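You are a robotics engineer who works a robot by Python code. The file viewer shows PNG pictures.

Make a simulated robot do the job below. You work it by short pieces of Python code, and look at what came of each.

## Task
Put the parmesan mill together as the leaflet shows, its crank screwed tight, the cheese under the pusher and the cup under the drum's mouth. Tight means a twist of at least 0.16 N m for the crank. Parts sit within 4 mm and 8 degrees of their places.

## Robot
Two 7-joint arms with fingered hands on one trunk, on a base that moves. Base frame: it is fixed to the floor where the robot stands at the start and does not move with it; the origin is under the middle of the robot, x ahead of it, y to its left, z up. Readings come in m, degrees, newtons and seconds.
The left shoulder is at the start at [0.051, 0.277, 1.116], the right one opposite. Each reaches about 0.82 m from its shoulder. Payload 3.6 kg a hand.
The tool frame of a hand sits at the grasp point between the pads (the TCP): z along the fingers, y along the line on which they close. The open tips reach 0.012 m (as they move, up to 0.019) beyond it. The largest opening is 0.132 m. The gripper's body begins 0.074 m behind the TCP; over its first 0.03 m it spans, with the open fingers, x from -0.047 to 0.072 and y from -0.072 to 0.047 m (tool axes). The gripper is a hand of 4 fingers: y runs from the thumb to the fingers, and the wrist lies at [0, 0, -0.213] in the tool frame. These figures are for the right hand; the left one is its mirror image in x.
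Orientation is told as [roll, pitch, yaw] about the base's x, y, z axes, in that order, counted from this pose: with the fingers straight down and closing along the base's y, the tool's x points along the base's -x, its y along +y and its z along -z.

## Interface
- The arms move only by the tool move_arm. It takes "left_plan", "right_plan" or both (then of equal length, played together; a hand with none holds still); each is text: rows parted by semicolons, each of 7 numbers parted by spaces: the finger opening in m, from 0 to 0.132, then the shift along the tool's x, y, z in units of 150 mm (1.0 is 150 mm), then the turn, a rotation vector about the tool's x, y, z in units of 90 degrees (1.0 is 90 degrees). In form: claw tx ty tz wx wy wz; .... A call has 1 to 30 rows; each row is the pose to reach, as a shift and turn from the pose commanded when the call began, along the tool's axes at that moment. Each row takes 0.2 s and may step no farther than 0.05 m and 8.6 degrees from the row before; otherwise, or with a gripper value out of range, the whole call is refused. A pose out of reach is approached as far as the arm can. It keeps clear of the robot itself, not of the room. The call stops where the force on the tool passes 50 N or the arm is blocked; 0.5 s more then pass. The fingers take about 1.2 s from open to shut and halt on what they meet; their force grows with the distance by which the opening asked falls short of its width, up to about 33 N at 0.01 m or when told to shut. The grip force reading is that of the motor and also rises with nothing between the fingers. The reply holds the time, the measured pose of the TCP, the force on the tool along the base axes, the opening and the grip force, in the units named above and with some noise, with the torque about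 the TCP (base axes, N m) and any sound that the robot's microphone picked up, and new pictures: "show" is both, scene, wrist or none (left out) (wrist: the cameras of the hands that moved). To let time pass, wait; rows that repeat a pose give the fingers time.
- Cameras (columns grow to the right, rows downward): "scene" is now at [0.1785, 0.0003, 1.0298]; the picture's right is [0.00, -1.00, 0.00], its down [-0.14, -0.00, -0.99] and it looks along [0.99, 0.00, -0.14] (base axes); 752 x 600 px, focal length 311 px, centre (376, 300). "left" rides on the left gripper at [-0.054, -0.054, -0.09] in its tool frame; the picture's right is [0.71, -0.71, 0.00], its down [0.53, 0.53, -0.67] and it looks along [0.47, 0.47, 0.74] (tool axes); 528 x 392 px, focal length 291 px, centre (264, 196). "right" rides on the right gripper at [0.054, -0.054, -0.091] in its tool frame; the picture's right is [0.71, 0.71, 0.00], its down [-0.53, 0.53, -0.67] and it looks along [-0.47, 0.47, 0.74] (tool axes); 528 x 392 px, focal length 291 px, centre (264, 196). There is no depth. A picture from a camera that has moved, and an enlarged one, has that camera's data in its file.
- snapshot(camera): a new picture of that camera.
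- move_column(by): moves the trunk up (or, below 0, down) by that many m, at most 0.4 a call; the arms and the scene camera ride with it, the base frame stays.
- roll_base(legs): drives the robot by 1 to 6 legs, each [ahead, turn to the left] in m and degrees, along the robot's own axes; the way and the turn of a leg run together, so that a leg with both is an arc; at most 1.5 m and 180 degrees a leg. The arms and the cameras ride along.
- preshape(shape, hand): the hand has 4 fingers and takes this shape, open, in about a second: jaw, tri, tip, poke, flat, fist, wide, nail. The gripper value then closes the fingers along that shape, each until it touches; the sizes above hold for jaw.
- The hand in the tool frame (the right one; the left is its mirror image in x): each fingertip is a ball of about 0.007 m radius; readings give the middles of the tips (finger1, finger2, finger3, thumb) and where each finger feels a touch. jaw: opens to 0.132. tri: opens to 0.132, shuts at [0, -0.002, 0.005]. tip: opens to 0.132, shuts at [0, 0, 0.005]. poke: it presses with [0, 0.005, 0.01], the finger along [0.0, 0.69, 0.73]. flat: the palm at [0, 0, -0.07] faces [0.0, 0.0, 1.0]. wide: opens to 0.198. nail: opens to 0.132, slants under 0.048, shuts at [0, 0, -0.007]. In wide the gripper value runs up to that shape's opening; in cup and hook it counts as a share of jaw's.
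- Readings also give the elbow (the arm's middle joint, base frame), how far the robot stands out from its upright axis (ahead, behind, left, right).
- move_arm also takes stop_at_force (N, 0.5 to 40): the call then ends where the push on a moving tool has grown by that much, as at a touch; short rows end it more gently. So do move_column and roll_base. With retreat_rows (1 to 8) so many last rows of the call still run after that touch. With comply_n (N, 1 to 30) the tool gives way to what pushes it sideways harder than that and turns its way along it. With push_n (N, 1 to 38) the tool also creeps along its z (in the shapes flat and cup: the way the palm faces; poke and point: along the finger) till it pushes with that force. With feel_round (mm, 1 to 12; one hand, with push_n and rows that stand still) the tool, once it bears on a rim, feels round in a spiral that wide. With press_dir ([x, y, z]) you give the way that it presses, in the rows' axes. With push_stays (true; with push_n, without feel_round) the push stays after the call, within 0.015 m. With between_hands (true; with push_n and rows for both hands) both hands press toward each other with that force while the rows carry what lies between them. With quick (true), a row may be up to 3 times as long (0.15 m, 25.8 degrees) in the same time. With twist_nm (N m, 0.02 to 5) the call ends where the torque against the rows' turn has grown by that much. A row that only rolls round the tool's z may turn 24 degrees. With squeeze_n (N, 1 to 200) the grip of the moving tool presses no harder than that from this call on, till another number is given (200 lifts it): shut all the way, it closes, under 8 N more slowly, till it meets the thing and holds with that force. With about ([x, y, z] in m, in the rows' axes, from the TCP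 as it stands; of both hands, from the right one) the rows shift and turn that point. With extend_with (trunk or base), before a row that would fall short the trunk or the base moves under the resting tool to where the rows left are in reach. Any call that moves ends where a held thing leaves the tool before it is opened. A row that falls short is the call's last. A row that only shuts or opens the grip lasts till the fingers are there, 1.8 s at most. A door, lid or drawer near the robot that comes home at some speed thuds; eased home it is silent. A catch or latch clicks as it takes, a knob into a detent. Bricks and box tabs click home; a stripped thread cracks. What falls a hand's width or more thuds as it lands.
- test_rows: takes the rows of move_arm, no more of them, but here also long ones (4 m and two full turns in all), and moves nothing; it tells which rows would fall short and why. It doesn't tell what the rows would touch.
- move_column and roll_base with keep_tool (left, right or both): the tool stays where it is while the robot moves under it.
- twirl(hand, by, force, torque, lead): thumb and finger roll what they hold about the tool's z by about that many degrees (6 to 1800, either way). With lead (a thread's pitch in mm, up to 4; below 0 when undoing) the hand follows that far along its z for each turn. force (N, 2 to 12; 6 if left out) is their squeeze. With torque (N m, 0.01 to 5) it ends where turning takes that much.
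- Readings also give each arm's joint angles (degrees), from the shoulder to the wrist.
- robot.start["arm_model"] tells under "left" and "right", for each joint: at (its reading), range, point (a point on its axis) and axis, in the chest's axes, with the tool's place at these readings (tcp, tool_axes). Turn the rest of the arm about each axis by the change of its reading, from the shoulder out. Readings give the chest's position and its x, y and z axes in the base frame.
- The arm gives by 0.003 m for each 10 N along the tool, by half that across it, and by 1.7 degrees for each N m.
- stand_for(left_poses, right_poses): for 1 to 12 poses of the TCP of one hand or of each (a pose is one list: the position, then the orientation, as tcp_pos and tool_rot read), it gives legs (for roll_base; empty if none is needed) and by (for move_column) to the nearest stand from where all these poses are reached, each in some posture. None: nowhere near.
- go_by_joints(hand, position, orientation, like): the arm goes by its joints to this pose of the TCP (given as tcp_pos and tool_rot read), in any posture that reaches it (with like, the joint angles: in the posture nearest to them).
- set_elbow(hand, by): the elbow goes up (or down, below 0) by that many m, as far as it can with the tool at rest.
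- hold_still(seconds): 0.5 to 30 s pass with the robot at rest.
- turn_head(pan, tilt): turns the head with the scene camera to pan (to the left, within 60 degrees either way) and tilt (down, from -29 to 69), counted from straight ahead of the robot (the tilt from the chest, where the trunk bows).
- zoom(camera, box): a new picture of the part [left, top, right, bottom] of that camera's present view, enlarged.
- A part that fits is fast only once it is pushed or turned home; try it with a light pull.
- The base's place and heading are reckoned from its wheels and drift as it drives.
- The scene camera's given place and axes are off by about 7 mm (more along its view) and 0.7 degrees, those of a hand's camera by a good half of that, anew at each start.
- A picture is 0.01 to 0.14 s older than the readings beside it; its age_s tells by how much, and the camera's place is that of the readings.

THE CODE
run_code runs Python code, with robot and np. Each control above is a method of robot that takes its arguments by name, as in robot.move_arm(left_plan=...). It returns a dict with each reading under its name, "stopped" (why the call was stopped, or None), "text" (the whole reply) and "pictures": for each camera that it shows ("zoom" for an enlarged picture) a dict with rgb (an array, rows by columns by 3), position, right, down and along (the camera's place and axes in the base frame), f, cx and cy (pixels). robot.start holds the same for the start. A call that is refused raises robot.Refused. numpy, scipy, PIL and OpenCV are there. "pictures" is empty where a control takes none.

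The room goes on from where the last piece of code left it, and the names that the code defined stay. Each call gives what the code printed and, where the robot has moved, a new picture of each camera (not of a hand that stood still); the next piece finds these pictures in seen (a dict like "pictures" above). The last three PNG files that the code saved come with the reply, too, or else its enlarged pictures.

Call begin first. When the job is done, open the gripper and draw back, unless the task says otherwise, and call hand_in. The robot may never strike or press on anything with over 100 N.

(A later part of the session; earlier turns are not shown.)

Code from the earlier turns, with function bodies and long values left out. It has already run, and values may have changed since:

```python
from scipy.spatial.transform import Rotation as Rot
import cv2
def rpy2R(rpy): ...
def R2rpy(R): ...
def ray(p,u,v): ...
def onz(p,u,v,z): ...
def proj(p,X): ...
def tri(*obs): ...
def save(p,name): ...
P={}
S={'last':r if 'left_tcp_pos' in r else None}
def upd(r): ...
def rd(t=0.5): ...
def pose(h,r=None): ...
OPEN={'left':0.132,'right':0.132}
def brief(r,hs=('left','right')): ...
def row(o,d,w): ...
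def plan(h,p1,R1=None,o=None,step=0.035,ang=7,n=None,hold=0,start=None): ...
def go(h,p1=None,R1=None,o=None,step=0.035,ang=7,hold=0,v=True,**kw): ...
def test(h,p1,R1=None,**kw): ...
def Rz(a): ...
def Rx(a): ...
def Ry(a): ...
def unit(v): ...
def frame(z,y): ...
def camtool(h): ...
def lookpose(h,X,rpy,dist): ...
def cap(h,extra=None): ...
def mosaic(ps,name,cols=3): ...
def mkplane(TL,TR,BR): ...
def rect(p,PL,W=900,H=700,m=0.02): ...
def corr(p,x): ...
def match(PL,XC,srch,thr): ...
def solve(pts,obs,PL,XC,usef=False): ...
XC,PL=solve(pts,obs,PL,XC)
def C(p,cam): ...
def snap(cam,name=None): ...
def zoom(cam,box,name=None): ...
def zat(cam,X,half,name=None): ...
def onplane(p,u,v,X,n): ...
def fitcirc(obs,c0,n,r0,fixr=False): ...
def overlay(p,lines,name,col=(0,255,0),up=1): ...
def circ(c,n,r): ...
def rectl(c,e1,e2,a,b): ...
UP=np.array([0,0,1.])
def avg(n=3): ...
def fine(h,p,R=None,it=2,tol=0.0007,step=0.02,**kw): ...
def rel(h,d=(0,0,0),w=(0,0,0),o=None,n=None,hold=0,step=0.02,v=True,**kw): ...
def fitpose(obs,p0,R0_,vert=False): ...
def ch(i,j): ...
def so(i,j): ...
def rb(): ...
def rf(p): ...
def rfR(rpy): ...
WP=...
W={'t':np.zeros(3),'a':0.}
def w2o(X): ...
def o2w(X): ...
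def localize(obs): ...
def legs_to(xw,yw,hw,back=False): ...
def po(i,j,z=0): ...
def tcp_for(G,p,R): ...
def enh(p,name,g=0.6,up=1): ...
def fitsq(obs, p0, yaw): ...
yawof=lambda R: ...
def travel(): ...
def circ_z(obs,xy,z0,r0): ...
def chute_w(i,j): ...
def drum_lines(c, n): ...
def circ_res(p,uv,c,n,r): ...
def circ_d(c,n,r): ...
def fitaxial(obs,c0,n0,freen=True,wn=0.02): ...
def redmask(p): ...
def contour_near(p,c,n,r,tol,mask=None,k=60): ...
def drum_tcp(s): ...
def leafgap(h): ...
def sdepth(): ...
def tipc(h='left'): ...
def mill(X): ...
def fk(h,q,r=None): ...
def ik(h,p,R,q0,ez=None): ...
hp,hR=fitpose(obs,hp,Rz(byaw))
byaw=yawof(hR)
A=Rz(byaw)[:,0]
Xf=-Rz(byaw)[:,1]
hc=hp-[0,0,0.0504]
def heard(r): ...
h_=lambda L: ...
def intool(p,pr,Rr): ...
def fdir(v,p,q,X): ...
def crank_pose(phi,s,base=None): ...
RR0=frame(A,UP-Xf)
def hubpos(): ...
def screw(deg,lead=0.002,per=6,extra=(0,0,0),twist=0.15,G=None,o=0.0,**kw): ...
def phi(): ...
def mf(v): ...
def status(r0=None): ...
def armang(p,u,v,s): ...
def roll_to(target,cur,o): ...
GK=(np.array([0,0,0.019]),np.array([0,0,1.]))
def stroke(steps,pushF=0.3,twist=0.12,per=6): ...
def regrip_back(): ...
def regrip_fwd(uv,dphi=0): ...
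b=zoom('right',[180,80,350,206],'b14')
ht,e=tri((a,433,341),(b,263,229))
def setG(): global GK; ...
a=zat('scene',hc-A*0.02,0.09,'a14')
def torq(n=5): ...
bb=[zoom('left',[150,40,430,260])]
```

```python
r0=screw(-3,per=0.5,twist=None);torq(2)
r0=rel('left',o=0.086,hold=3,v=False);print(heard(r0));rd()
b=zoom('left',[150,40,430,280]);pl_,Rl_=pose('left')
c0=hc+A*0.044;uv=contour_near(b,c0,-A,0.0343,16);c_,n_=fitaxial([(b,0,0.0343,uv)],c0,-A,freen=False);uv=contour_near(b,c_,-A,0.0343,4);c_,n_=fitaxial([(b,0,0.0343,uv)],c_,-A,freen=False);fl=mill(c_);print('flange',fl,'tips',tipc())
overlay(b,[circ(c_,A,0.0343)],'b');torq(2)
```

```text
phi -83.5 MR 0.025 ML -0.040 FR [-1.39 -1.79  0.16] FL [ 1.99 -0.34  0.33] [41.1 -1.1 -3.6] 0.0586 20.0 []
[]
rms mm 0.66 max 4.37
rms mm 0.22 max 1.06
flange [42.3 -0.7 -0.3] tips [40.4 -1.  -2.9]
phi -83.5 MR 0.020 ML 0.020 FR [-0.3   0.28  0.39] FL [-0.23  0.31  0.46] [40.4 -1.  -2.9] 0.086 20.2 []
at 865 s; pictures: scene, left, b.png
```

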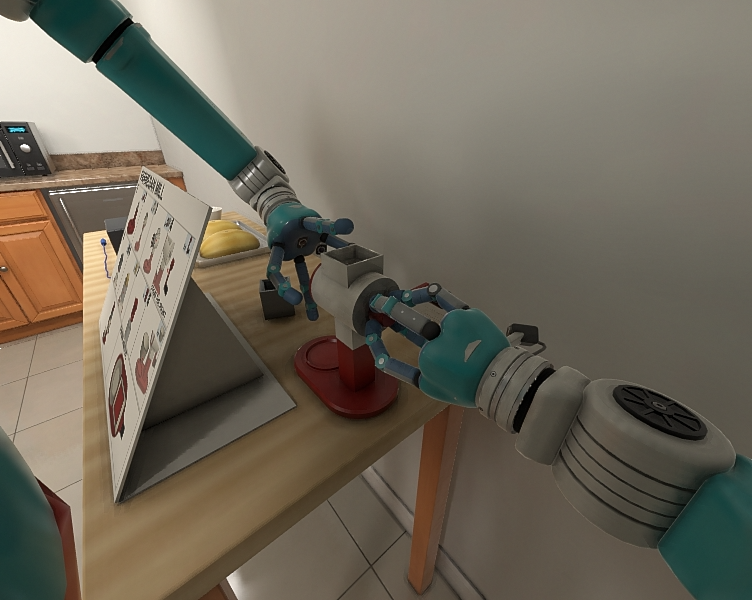

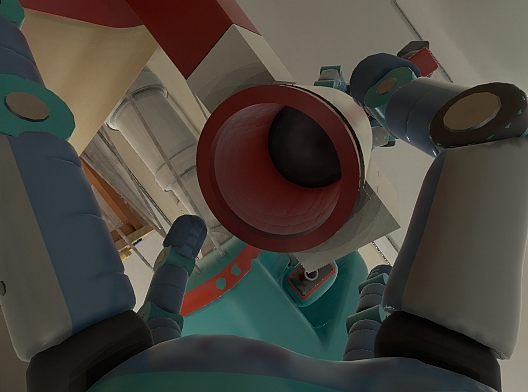

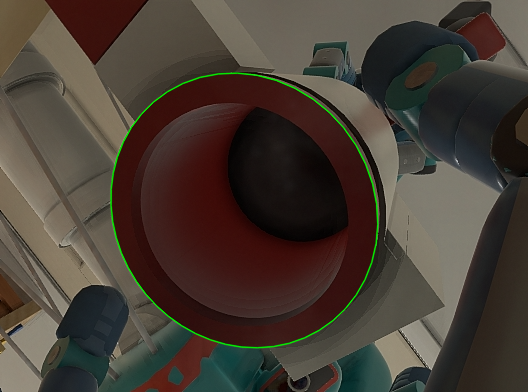

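```python
t=tipc()
r=rel('left',A*(38.3-t[0])/1000+Xf*(-2.0-t[1])/1000+UP*(0.2-t[2])/1000,step=0.001,stop_at_force=3,v=False);rd();print(tipc())
r0=rel('left',o=0.0,hold=2,squeeze_n=8,v=False);torq(3);brief(S['last'],('left',))
if S['last']['left_gripper_width']>0.058:
    r0=rel('left',o=0.0,hold=3,squeeze_n=16,v=False);print(heard(r0));torq(3);brief(S['last'],('left',))
zoom('left',[150,40,430,260])
```

```text
[37.7 -1.1  0.7]
phi -83.6 MR 0.010 ML 0.023 FR [-0.57  0.4   0.53] FL [ 2.39  0.07 -0.17] [38.3 -2.7  0.6] 0.0648 20.2 []
t 870.2 stopped: None
  left [0.6817, 0.0251, 0.9913] [0.6, 59.9, 84.9] F [0.3, 2.5, -0.7] M [0.02, 0.02, 0.01] w 0.0648 g 8.4
    q [75.9, 84.1, -120.3, 88.7, -1.0, 65.1, -43.3] elb [0.5038, 0.2136, 1.3117]
  # left_touch: [-, [0.0023, 0.0331, 0.0072], -, [0.0021, -0.0379, 0.0065]]
  # right_touch: [[0.0165, 0.0002, 0.0046], [0.0017, 0.0135, 0.0052], [-0.0108, -0.0004, 0.0032], [0.0009, -0.0129, 0.005]]
[]
phi -83.6 MR -0.030 ML 0.050 FR [-1.66 -0.34  0.77] FL [6.03 0.75 0.05] [41.8 -2.5  0.2] 0.0588 19.9 []
t 873.0 stopped: None
  left [0.6822, 0.0285, 0.991] [0.6, 59.6, 84.9] F [1.2, 6.1, -0.3] M [0.05, 0.06, -0.04] w 0.0588 g 16.4
    q [75.9, 84.1, -120.4, 88.5, -1.1, 65.3, -43.3] elb [0.5004, 0.2146, 1.3093]
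  # left_touch: [-, [0.001, 0.0321, 0.0071], -, [0.0008, -0.0364, 0.0057]]
  # right_touch: [[0.0157, 0.0003, 0.0045], [0.0016, 0.0138, 0.0054], [-0.0107, -0.0001, 0.0044], [0.0006, -0.0128, 0.0047]]
at 873 s; pictures: scene, left, 942_zoom.png
```

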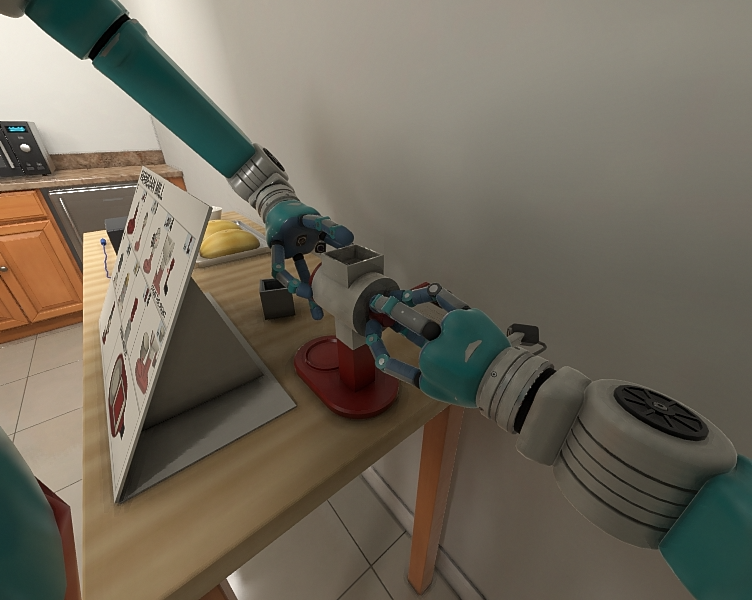

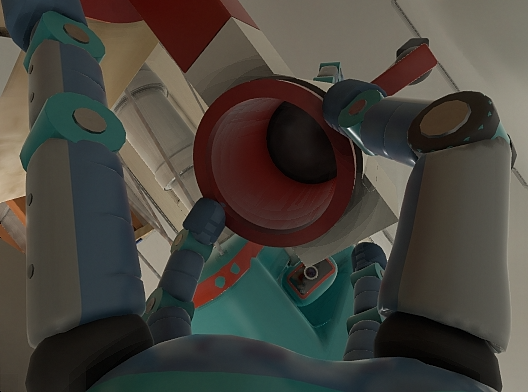

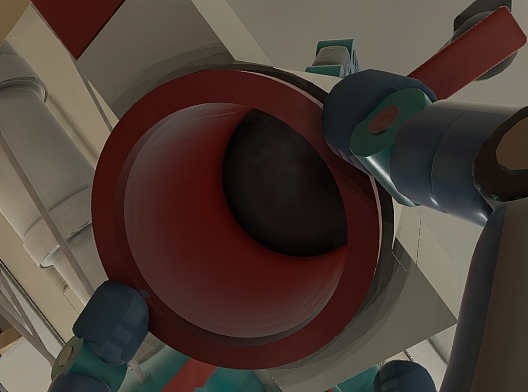

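```python
for k in range(4):
    r0=rel('left',A*0.0006,v=False);print(heard(r0));torq(2)
    if mf(S['last']['left_mean force'])[0]<3.0 or S['last']['left_gripper_width']<0.057: break
brief(S['last'],('left',))
```

```text
[]
phi -83.6 MR -0.050 ML 0.010 FR [-1.93 -0.54  1.05] FL [6.21 0.56 0.08] [41.8 -2.5  0.3] 0.0588 20.0 []
[]
phi -83.6 MR -0.045 ML 0.030 FR [-1.37 -0.68  0.45] FL [4.77 0.45 0.21] [41.8 -2.5  0.3] 0.0588 20.4 []
[]
phi -83.6 MR -0.030 ML 0.050 FR [-0.22 -0.54  0.33] FL [2.65 0.23 1.15] [41.9 -2.5  0.2] 0.0588 20.1 []
t 878.2 stopped: None
  left [0.6823, 0.0286, 0.9909] [0.7, 59.9, 85.0] F [0.8, 2.9, 1.8] M [-0.01, 0.06, -0.01] w 0.0588 g 15.9
    q [75.6, 84.0, -120.3, 88.1, -0.9, 65.6, -43.5] elb [0.4978, 0.2123, 1.311]
  # left_touch: [-, [0.0007, 0.0316, 0.0058], -, [0.0011, -0.0363, 0.0049]]
  # right_touch: [[0.0158, -0.0001, 0.0047], [0.0013, 0.0139, 0.0048], [-0.0117, -0.0005, 0.0046], [0.0006, -0.0129, 0.0058]]
at 878 s; pictures: scene
```

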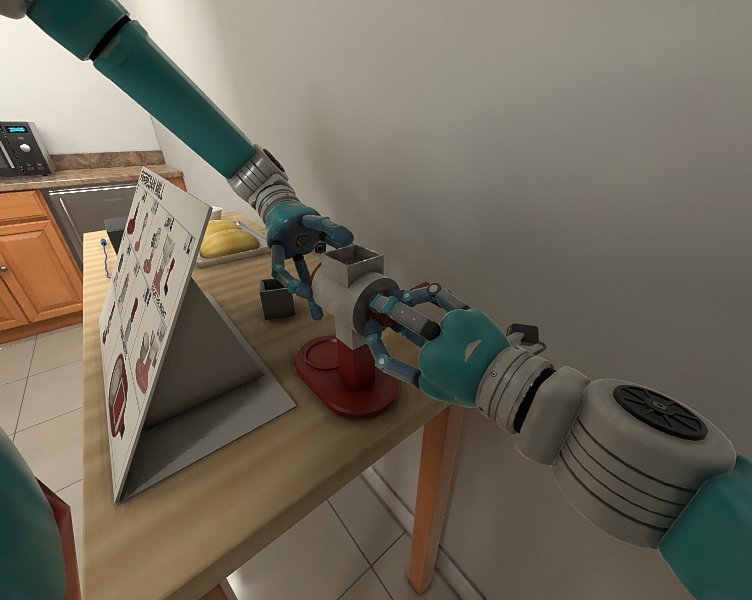

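```python
for k in range(16):
    r0=screw(2,per=0.5,twist=None)
    if heard(r0) or r0['stopped']: print(heard(r0),r0['stopped'])
    mr,ml=torq(3)
    if (-mr+ml)/2>0.235 or heard(r0) or S['last']['left_gripper_width']<0.0565: break
torq(6);print(S['last']['right_joint angles'])
zoom('left',[150,40,430,260])
```

```text
phi -81.7 MR -0.143 ML 0.133 FR [-0.32  1.42  0.59] FL [2.84 0.36 1.47] [41.9 -2.3 -0. ] 0.0588 20.3 []
phi -80.0 MR -0.210 ML 0.180 FR [-1.22 -1.14  2.37] FL [2.71 0.98 0.77] [41.9 -2.4 -0.1] 0.0588 20.3 []
phi -77.7 MR -0.237 ML 0.193 FR [-0.58  0.89  2.87] FL [2.68 1.09 0.97] [42.  -2.4 -0.1] 0.0588 20.1 []
phi -76.1 MR -0.210 ML 0.217 FR [0.38 1.24 0.88] FL [2.87 1.14 0.68] [42.  -2.3 -0.3] 0.0588 20.4 []
phi -74.1 MR -0.257 ML 0.210 FR [-1.25 -1.13  0.07] FL [2.72 1.37 0.4 ] [41.8 -2.8 -1.2] 0.0588 19.7 []
phi -72.0 MR -0.273 ML 0.220 FR [-0.32  1.2   0.34] FL [2.96 0.3  0.77] [41.8 -2.8 -1.2] 0.0588 19.7 []
phi -72.0 MR -0.252 ML 0.247 FR [-0.28  0.66  0.65] FL [ 3.71  1.53 -0.21] [42.  -2.6 -1. ] 0.0583 20.0 []
[41.9, -3.3, -65.6, 68.6, 139.8, -14.4, 138.8]
at 898 s; pictures: scene, right, 984_zoom.png
```

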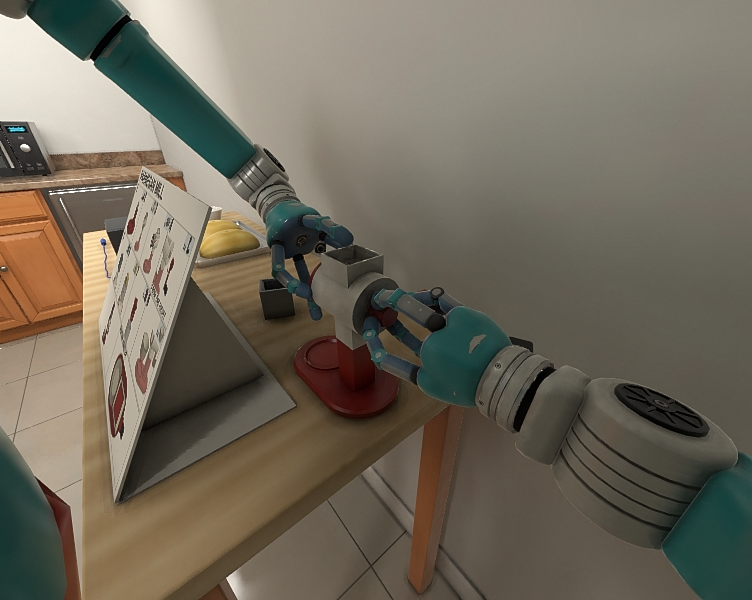

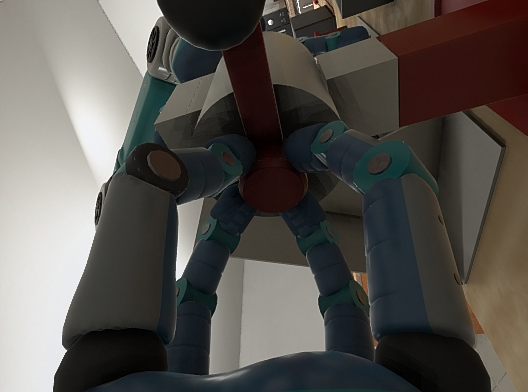

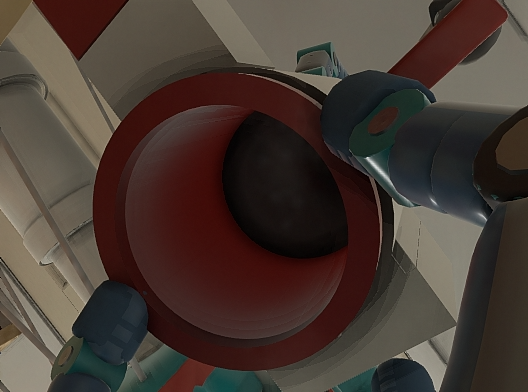

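```python
for k in range(4):
    r0=screw(-1,per=0.5,twist=None);mr,ml=torq(2)
    if -mr<0.09: break
r0=rel('left',o=0.09,hold=3,v=False);print(heard(r0))
r0=rel('right',o=0.05,hold=3,v=False);print(heard(r0))
r0=rel('right',-A*0.06,step=0.008,v=False,stop_at_force=4);print(r0['stopped'],heard(r0))
r0=rel('left',A*0.035,step=0.008,v=False);print(heard(r0))
r=rd(3);print(heard(r))
a=zat('scene',hc-A*0.02-UP*0.03,0.13,'a14')
b=zoom('left',[170,20,400,200],'b6')
c0=hc+A*0.0435;uv=contour_near(b,c0,-A,0.0343,10);c_,n_=fitaxial([(b,0,0.0343,uv)],c0,-A,freen=False);print('flange',mill(c_))
```

```text
phi -72.6 MR -0.200 ML 0.215 FR [-1.17  1.15  0.34] FL [4.23 1.4  0.43] [42.  -2.7 -1. ] 0.0583 20.1 []
phi -73.8 MR -0.125 ML 0.160 FR [-2.35 -0.19  0.83] FL [ 3.69  1.52 -0.06] [42.1 -2.7 -1. ] 0.0581 20.2 []
phi -74.7 MR -0.070 ML 0.125 FR [ 0.52 -0.28 -0.61] FL [3.5  1.3  0.12] [42.1 -2.7 -1. ] 0.0581 20.3 []
[]
[]
None []
[]
[]
rms mm 0.53 max 3.28
flange [42.3 -1.3 -0.9]
at 915 s; pictures: scene, right, left, 1001_zoom.png, 1002_zoom.png
```

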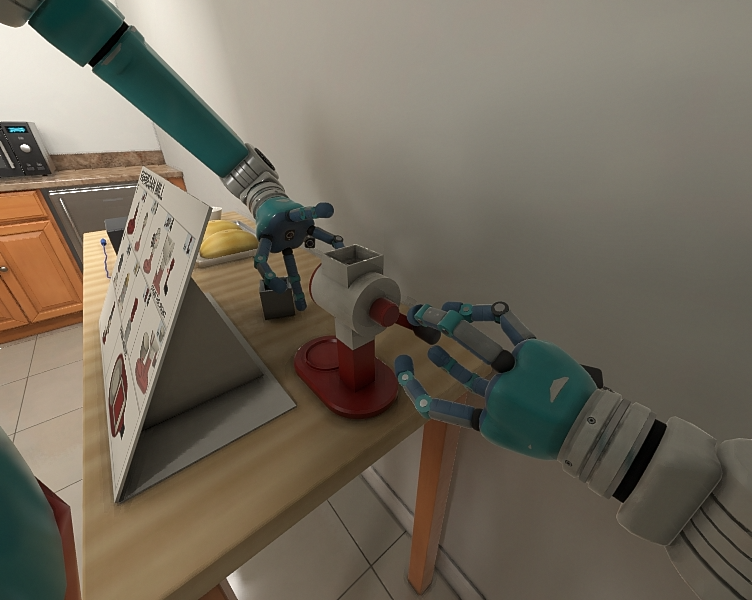

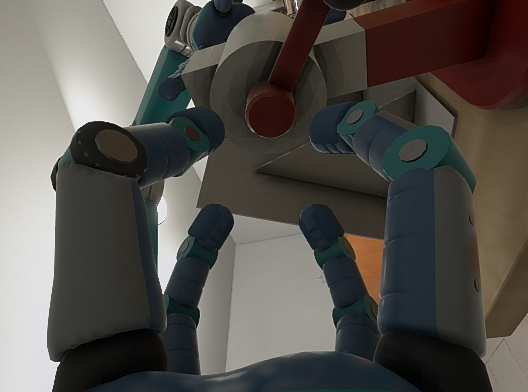

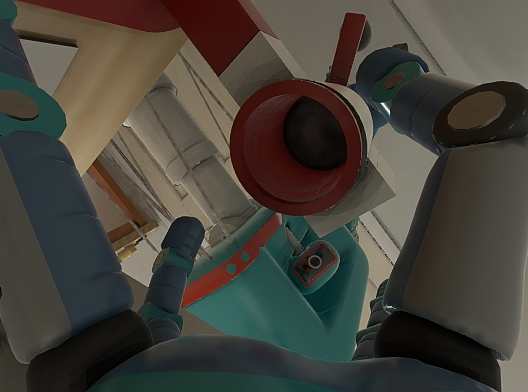

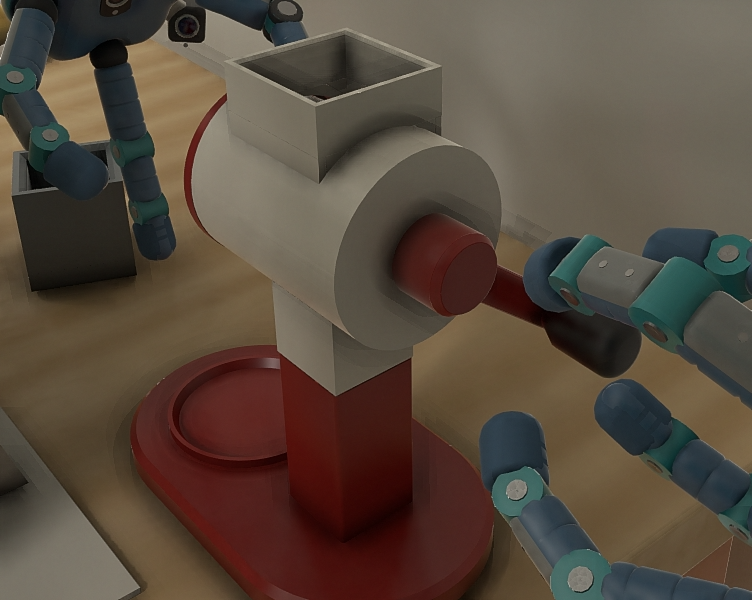

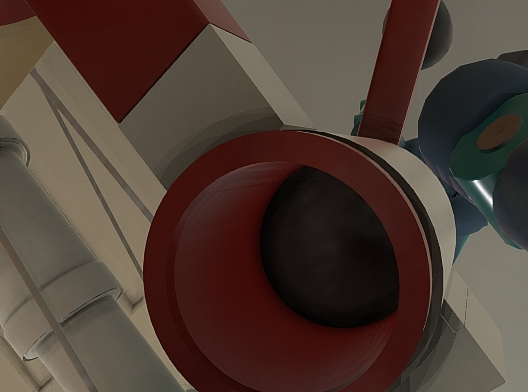

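```python
b=zoom('right',[200,0,400,150],'b14');a=P['a14']
enh(b,'b',0.8)
q=snap('right');ht,e=tri((a,470,279),(q,270,115));print(mill(ht),e)
print(armang(q,322,0,0.012))
```

```text
[-63.7   3.7  -1.2] [0.0013, 0.0013]
(np.float64(38.471026666627786), np.float64(0.056213743561494035))
at 915 s; pictures: b.png
```

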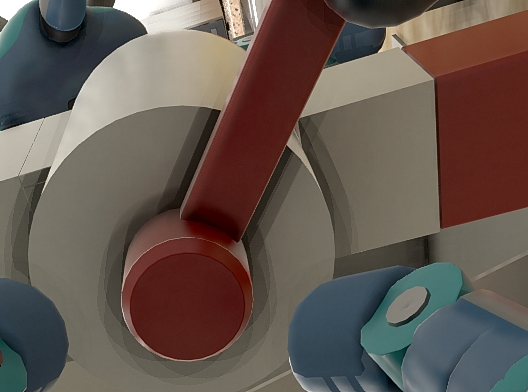

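```python
ht,e=tri((a,470,279),(b,187,306));print(mill(ht),e)
psi=armang(b,300,15,0.012)[0];print(psi)
roll_to(psi+180,phi()%360,0.05)
r=fine('right',ht-A*0.025,RR0@Rz(psi+180),it=1,step=0.006,stop_at_force=3);rd()
b=zoom('right',[180,80,350,206],'b14');pr,Rr=pose('right');overlay(b,[circ(ht,A,0.012)],'b')
```

```text
[-64.4   2.9  -0.9] [0.001, 0.001]
35.503355711828185
right at [ 0.676  -0.1068  0.9884] err [1.1 0.1 1.1] deg 0.55 F [0.12, -0.19, -0.13] M [0.02, 0.017, -0.01] w 0.0505
at 920 s; pictures: scene, right, b.png
```

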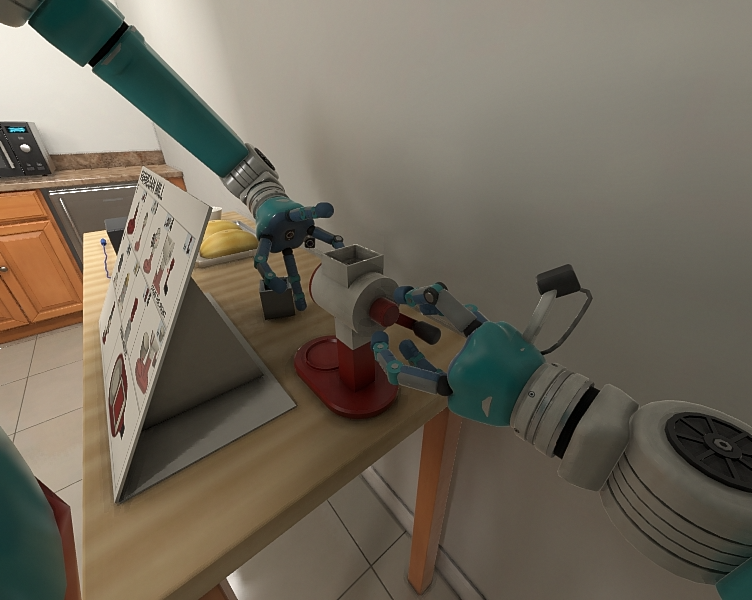

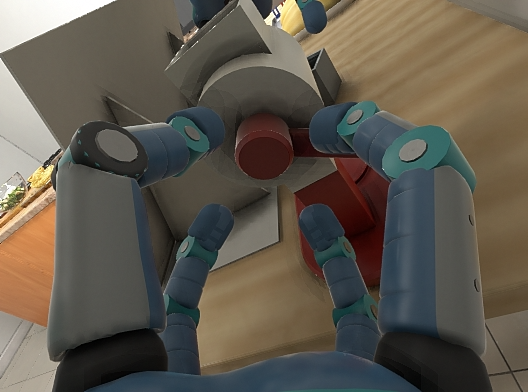

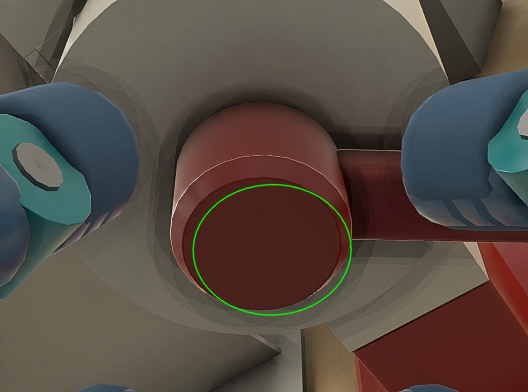

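```python
pr,Rr=pose('right');h2=onplane(b,261,244,ht,A);d=h2-pr;d_lat=d-A*(d@A)
r=rel('right',d_lat+A*((d@A)+0.0003),step=0.004,stop_at_force=3,v=False);print(r['stopped'])
r0=rel('right',o=0.0,hold=2,squeeze_n=10,v=False);r=status(r0);setG()
r0=screw(90-psi-1.5,lead=0,per=3,twist=0.1,extra=-A*0.0007);r=status(r0)
r0=rel('right',o=0.05,hold=3,v=False);print(heard(r0))
r0=rel('right',-A*0.07,step=0.008,v=False,stop_at_force=4);print(r0['stopped'],heard(r0))
roll_to(0,phi()%360,0.05)
rd();a=zat('scene',hc-A*0.02-UP*0.03,0.13,'a14')
b=zoom('left',[170,20,400,200],'b6')
c0=hc+A*0.0435;uv=contour_near(b,c0,-A,0.0343,10);c_,n_=fitaxial([(b,0,0.0343,uv)],c0,-A,freen=False);print('flange',mill(c_))
save(a,'a')
```

```text
None
phi -144.0 hub [12.2  3.7  0.8] FR [0.01 0.31 0.39] MR [0. 0. 0.] FL [-0.   -0.05  0.18] ML [-0.03  0.02  0.01] L [74.7 -2.3  0.2] 0.0906 q7 79.4 (None, [])
G [-0.0009 -0.0001  0.019 ]
phi -91.2 hub [10.5 -0.3  1.8] FR [-0.21 -0.13 -0.11] MR [ 0.01 -0.03  0.04] FL [ 0.17  0.3  -0.01] ML [ 0.04 -0.   -0.03] L [74.8 -2.2  0.2] 0.0906 q7 121.7 (None, [])
[]
None []
rms mm 0.23 max 1.57
flange [42.1 -1.1 -0.8]
at 940 s; pictures: scene, right, a.png
```

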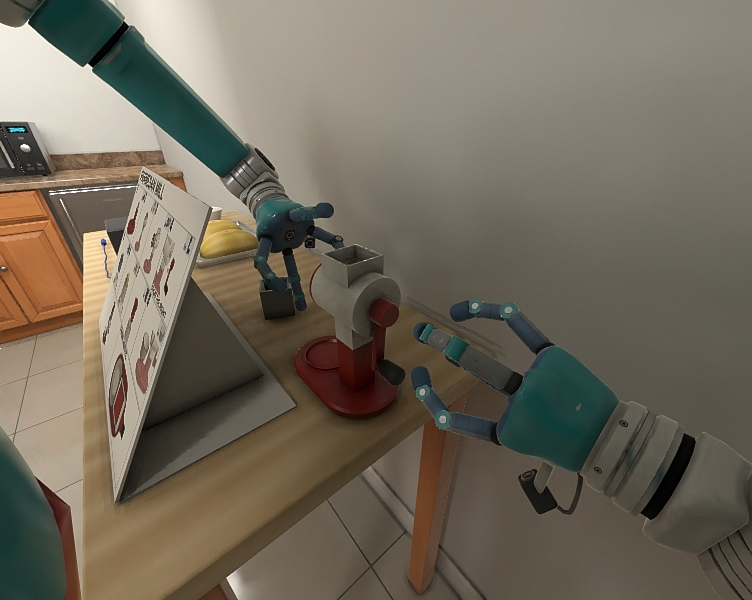

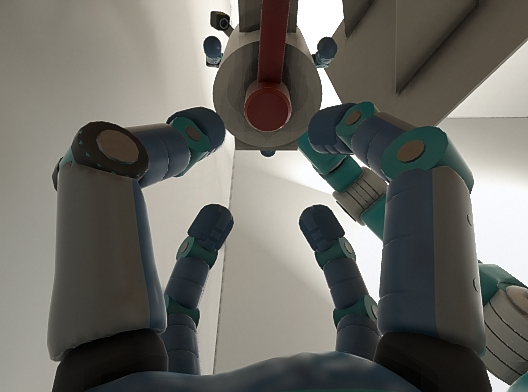

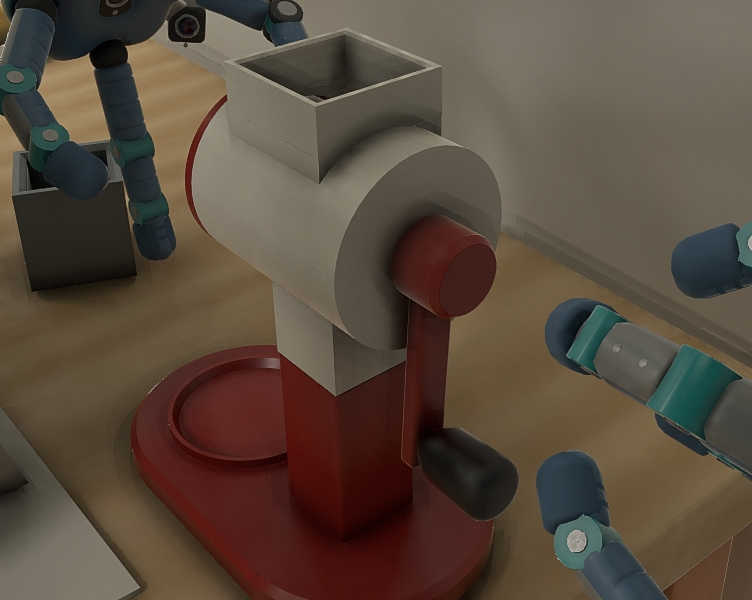

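```python
def rectrgb(p,PL,u0,v0,Wd,Hd,res):
    O,ex,ey=PL;uu,vv=np.meshgrid(np.arange(Wd)*res+u0,np.arange(Hd)*res+v0)
    q=proj(p,O+uu[...,None]*ex+vv[...,None]*ey).astype(np.float32)-0.5
    return cv2.remap(np.asarray(p['rgb']).astype(np.uint8),q[...,0],q[...,1],cv2.INTER_CUBIC)
save(rectrgb(P['ref'],PL,0,0.11,1200,560,0.00036),'a')
r=rel('left',UP*0.17,step=0.02,v=False);print(leafgap('left'))
t_=hp-Rz(W['a'])@WP['HP'];t_[2]=0
W['a']=-1.3;W['t']=np.array([-0.019,0.018,0])
s=snap('scene');localize([(s,'LTL',(144,166)),(s,'LTR',(211,207)),(s,'LBR',(117,499))])
ho=w2o([0.7328,0.2427,0.898]);print(ho)
go('left',[0.70,0.15,1.17],rpy2R([0,0,20]),step=0.02,ang=6);print(leafgap('left'))
upd(robot.preshape(shape='jaw',hand='left'));OPEN['left']=0.132
```

```text
(0.154, array([0.706, 0.245, 1.269]))
drift [-0.0181  0.0323 -2.4622] res [ 0.2 -4.1 -0.  -2.9 -0.1  0.9] robot in world [ 0.3453 -0.3587  0.    ] 1.2621818275565515
[0.7244 0.2433 0.898 ]
t 946.7 stopped: None
  left [0.6981, 0.1507, 1.1691] [0.0, 0.0, 20.0] F [0.3, 0.3, -0.7] M [-0.02, -0.04, -0.01] w 0.0906 g 0.0
    q [109.8, 102.4, -106.2, 104.8, -71.5, 86.9, -49.5] elb [0.4184, 0.2255, 1.3911]
  # left joints allow a turn about the tool's z of: [120.0, -220.0]
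    err mm [-1.9  0.7 -0.9] deg 0.0
(0.18, array([0.698, 0.151, 1.382]))
at 948 s; pictures: scene, left, a.png
```

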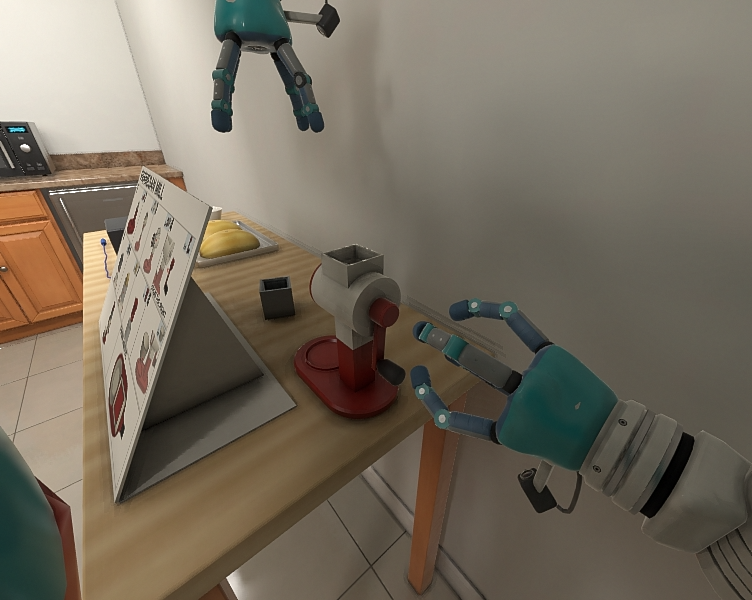

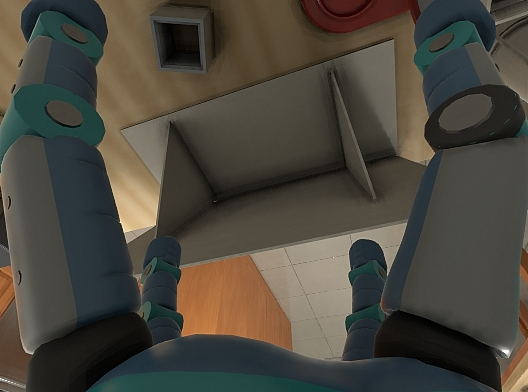

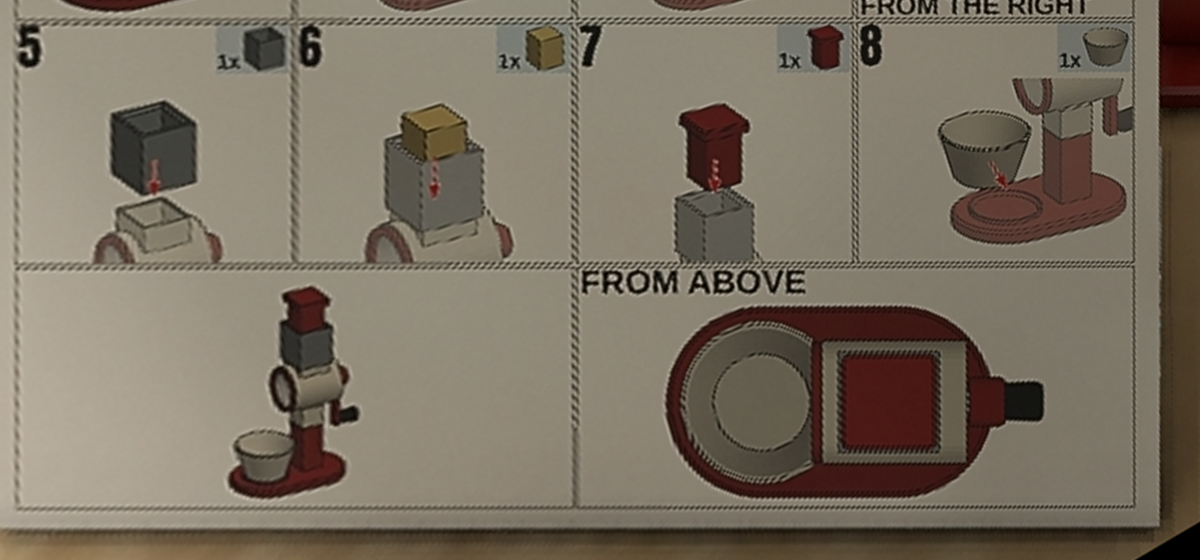

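```python
go('left',[ho[0]+0.02,ho[1]-0.02,1.01],rpy2R([0,0,40]),o=0.09,step=0.02,ang=6);print(leafgap('left'));rd()
b=zat('left',ho-[0,0,0.02],0.07,'h1');a=zat('scene',ho-[0,0,0.02],0.06,'h2');enh(a,'a',0.7);enh(b,'b',0.7)
```

```text
t 950.8 stopped: None
  left [0.7457, 0.2232, 1.0117] [-0.3, 0.2, 39.8] F [-0.1, 0.5, -0.3] M [-0.02, 0.0, 0.0] w 0.0892 g 0.2
    q [90.0, 89.3, -116.3, 84.4, -67.8, 61.3, -46.4] elb [0.4873, 0.216, 1.3566]
  # left joints allow a turn about the tool's z of: [120.0, -220.0]
    err mm [ 1.3 -0.1  1.7] deg 0.4
(0.157, array([0.746, 0.225, 1.225]))
at 951 s; pictures: scene, left, a.png, b.png
```

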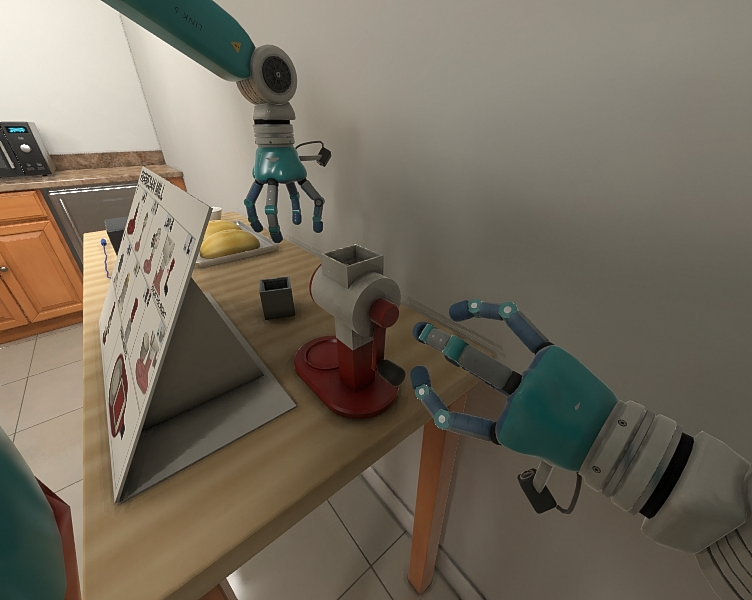

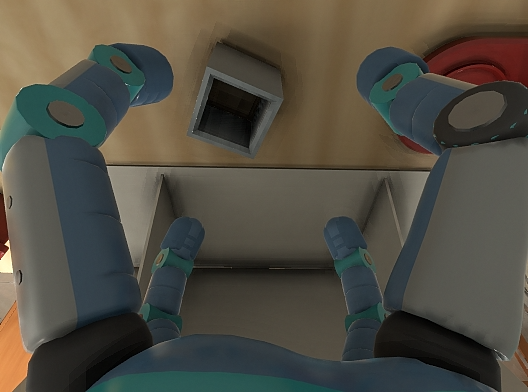

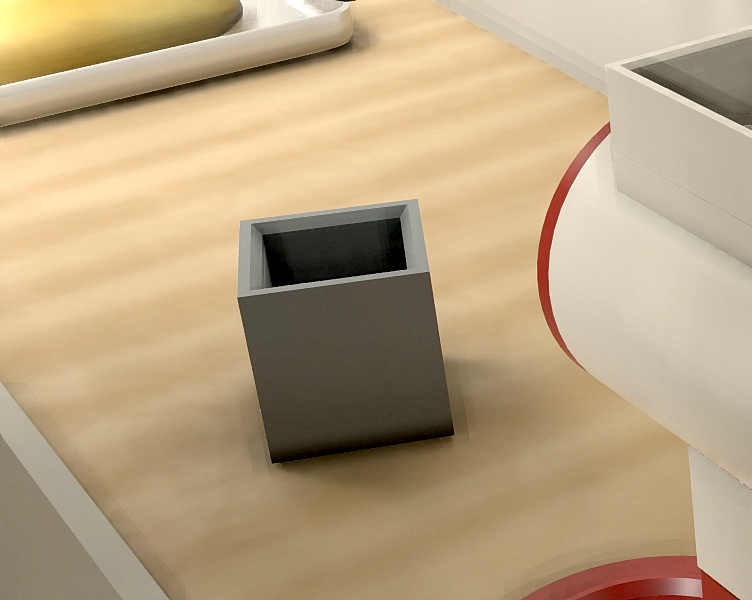

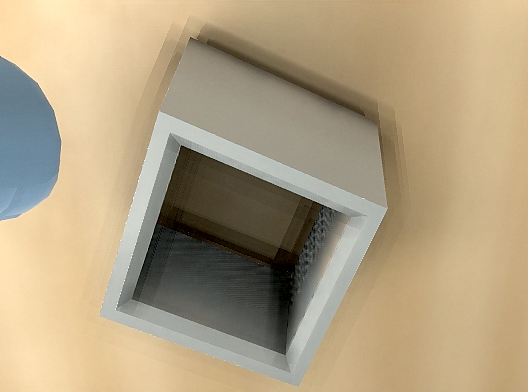

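```python
K={}
for n,(p1,p2) in dict(NL=((237,297),(298,386)),NR=((430,272),(387,209)),FR=((417,199),(160,112)),FL=((240,221),(100,316))).items():
    K[n],e=tri((a,*p1),(b,*p2));print(n,K[n],e)
print('bottom',tri((a,454,435),(b,377,123)))
ho=sum(K.values())/4;e1=K['FR']+K['FL']-K['NR']-K['NL'];e2=K['NR']+K['FR']-K['NL']-K['FL']
y1=np.degrees(np.arctan2(e1[1],e1[0]));y2=np.degrees(np.arctan2(e2[1],e2[0]))+90;print(ho,y1,y2,np.linalg.norm(e1)/2,np.linalg.norm(e2)/2)
hyaw=(y1+y2)/2;Rg=rpy2R([0,0,hyaw])
r=fine('left',ho+UP*0.03,Rg,it=2,step=0.012,o=0.078,stop_at_force=4);print(leafgap('left'))
r=rel('left',[0,0,ho[2]-0.014-pose('left')[0][2]],step=0.005,stop_at_force=3,v=False);print(r['stopped'],leafgap('left'))
r=rel('left',o=0.0,hold=2,squeeze_n=18);print(r['left_fingertips'])
```

```text
NL [0.6773 0.239  0.8994] [0.0001, 0.0001]
NR [0.7275 0.2114 0.8992] [0.0001, 0.0001]
FR [0.7547 0.2616 0.8993] [0.0, 0.0]
FL [0.7046 0.289  0.8994] [0.0001, 0.0001]
bottom (array([0.7273, 0.2114, 0.8393]), [0.0, 0.0])
[0.716  0.2502 0.8993] 61.45870326521418 61.27049210116628 0.05701068863566288 0.05711147001467872
left at [0.716  0.2492 0.9285] err [-0.  -1.  -0.8] deg 0.26 F [0.09, 0.12, -0.05] M [-0.007, 0.013, 0.007] w 0.0776
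(0.109, array([0.716, 0.25 , 1.141]))
None (0.084, array([0.718, 0.252, 1.099]))
t 962.7 stopped: None
  left [0.7179, 0.2514, 0.8858] [-0.2, 0.1, 61.5] F [-0.7, 1.2, 0.3] M [-0.04, 0.0, 0.02] w 0.0518 g 18.3
    q [73.8, 81.8, -120.2, 77.0, -61.6, 43.1, -32.6] elb [0.5097, 0.2102, 1.3008]
  # left_touch: [[-0.028, -0.0002, 0.005], [-0.0001, 0.0282, 0.0051], [0.0293, 0.0, 0.0052], [0.0005, -0.0277, 0.0057]]
  # left joints allow a turn about the tool's z of: [140.0, -210.0]
[[-0.0318, 0.0003, 0.005], [-0.0004, 0.0328, 0.005], [0.0331, 0.0, 0.0048], [0.0, -0.0299, 0.0053]]
at 963 s; pictures: scene, left
```

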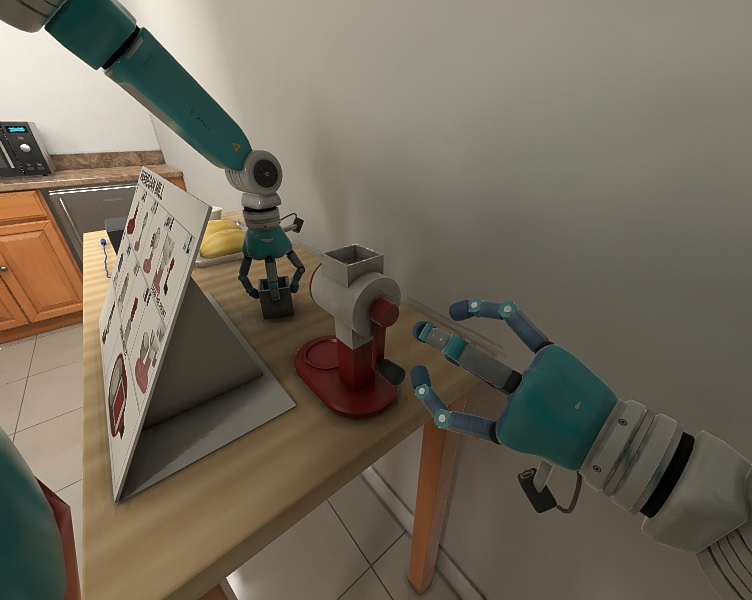

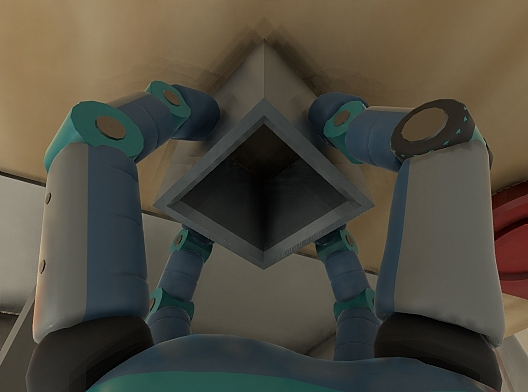

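```python
r=rel('left',UP*0.04,step=0.008,squeeze_n=20,v=False)
r=rel('left',UP*0.22,step=0.025,v=False)
r=go('left',hp+UP*0.10,rpy2R([0,0,byaw]),step=0.02,ang=4)
go('right',hc-A*0.20+Xf*0.07+UP*0.11,Rz(20)@RR0,o=0.132,step=0.02,ang=5);rd()
a=zat('scene',hp+UP*0.035,0.1,'h3');b=zat('right',hp+UP*0.035,0.1,'h4');c=snap('left','h5');HP=pose('left');enh(a,'a',0.7);enh(b,'b',0.6,2)
```

```text
t 969.9 stopped: None
  left [0.6814, -0.016, 1.1373] [0.2, -0.2, 84.3] F [-1.1, -0.6, 0.1] M [-0.02, -0.01, 0.0] w 0.0519 g 20.5
    q [114.7, 87.1, -109.7, 124.4, -70.8, 74.7, 46.9] elb [0.4894, 0.1896, 1.4206]
  # left_touch: [[-0.0284, -0.0004, 0.0054], [0.0001, 0.0291, 0.0048], [0.0296, 0.0003, 0.0051], [0.0004, -0.0279, 0.0048]]
  # left joints allow a turn about the tool's z of: [220.0, -130.0]
    err mm [ 1.   1.6 -1.3] deg 0.4
t 972.0 stopped: None
  right [0.7316, -0.2237, 1.101] [90.0, -45.3, 14.3] F [-0.9, 0.8, 0.7] M [-0.02, 0.02, -0.04] w 0.131 g 0.1
    q [42.6, 5.9, -32.4, 76.1, 111.1, -62.6, -117.7] elb [0.5677, -0.6123, 1.047]
  # left_touch: [[-0.0283, -0.0007, 0.0045], [-0.0005, 0.0293, 0.0052], [0.0296, -0.0005, 0.0042], [-0.0003, -0.0279, 0.0057]]
  # right joints allow a turn about the tool's z of: [310.0, -50.0]
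    err mm [ 0.4 -0.4  2.8] deg 0.4
at 972 s; pictures: scene, right, left, a.png, b.png
```

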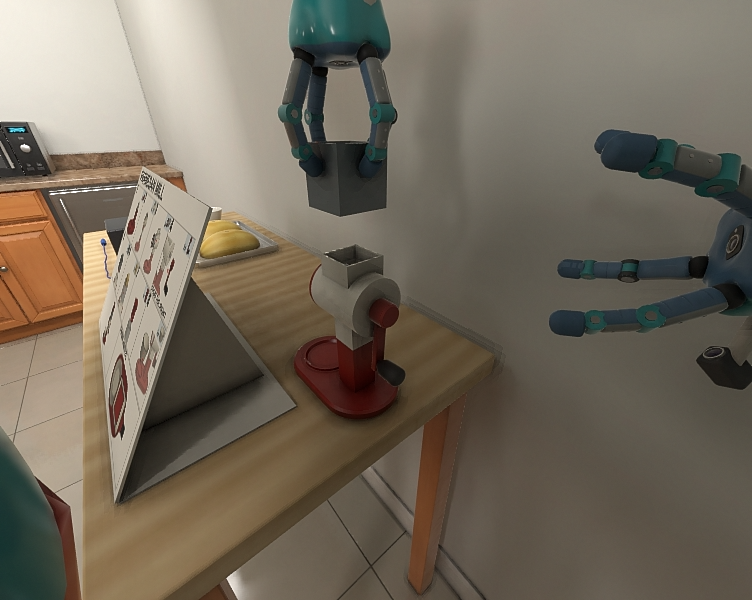

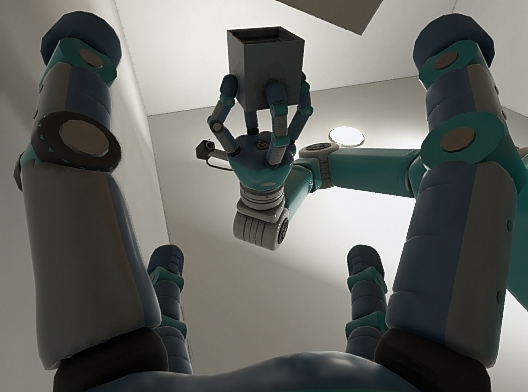

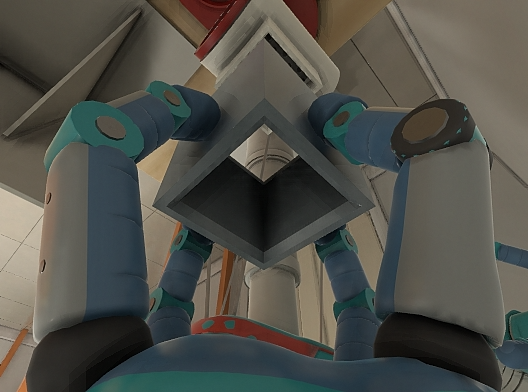

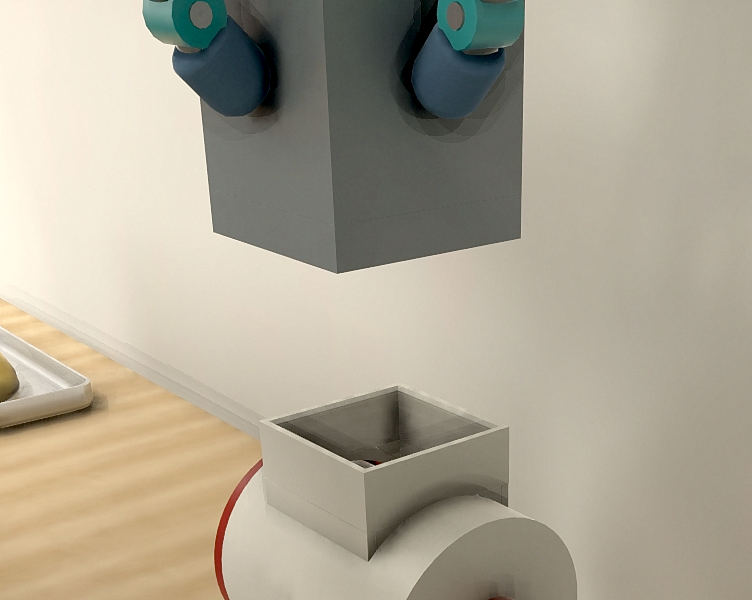

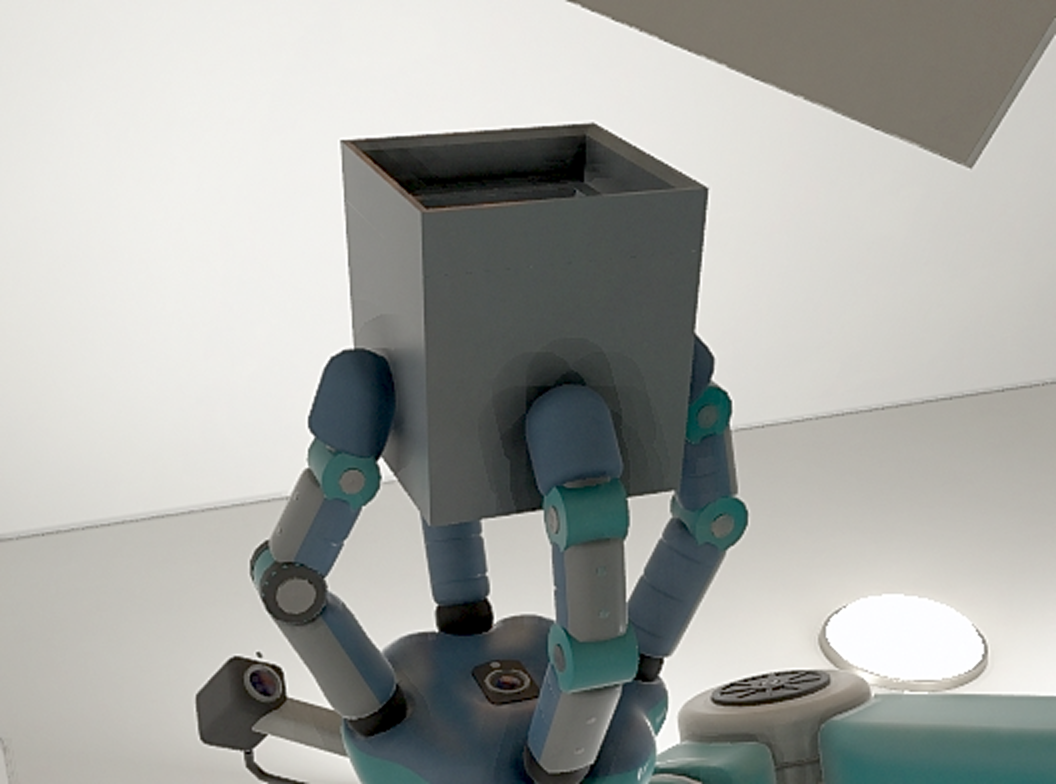

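```python
def hb_(i,j,z=0): return (0.0285*i,0.0285*j,z)
obs=[(a,hb_(-1,1),(337,273)),(a,hb_(1,1),(213,233)),(a,hb_(-1,-1),(521,237)),(b,hb_(-1,-1),(211.5,105)),(b,hb_(-1,1),(354,94)),(b,hb_(1,-1),(170.5,70.5)),(b,hb_(1,1),(297.5,61.5)),(b,hb_(-1,-1,.06),(215,263)),(c,hb_(1,-1,.06),(264,97)),(c,hb_(1,1,.06),(152,207)),(c,hb_(-1,1,.06),(263,270)),(c,hb_(-1,-1,.06),(375,205))]
op,oR=fitpose(obs,HP[0]-UP*0.0465,Rz(byaw));print(op,Rot.from_matrix(oR).as_euler('xyz',degrees=True))
GO=(HP[1].T@(op-HP[0]),HP[1].T@oR);print(GO[0])
hp2,hR=fitpose([(a,ch(-1,1),(363,473)),(a,ch(1,1),(259,421)),(a,ch(1,-1),(398,385)),(a,ch(-1,-1),(509,427))],hp,Rz(byaw),vert=True);print(hp2,yawof(hR),hp)
Rv=Rx(30)@rpy2R([0,0,62])
go('right',[0.735,-0.22,1.03],Rv,step=0.015,ang=5,v=False)
pt,Rt=tcp_for(GO,hp+UP*0.005,Rz(byaw));fine('left',pt,Rt,it=1,step=0.008,stop_at_force=3)
a=zat('scene',hp,0.055,'h3');b=zat('right',hp,0.055,'h4');enh(a,'a',0.7);enh(b,'b',0.7,2)
```

```text
fit res mm [0.8 1.4 0.1 0.4 0.8 1.4 0.9 1.6 1.  1.2 1.4 1.1]
[ 0.681  -0.0145  1.0907] [-0.1922 -1.3085 84.5302]
[-0.0014 -0.0012  0.0449]
fit res mm [0.2 0.2 0.5 0.3]
[ 0.6811 -0.0172  1.0382] 84.98082766821413 [ 0.6804 -0.0176  1.0386]
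left at [ 0.6812 -0.0198  1.0909] err [ 1.8 -1.7  2.3] deg 0.56 F [-0.13, -0.14, -0.39] M [-0.013, 0.017, 0.003] w 0.0519
at 979 s; pictures: scene, right, left, a.png, b.png
```

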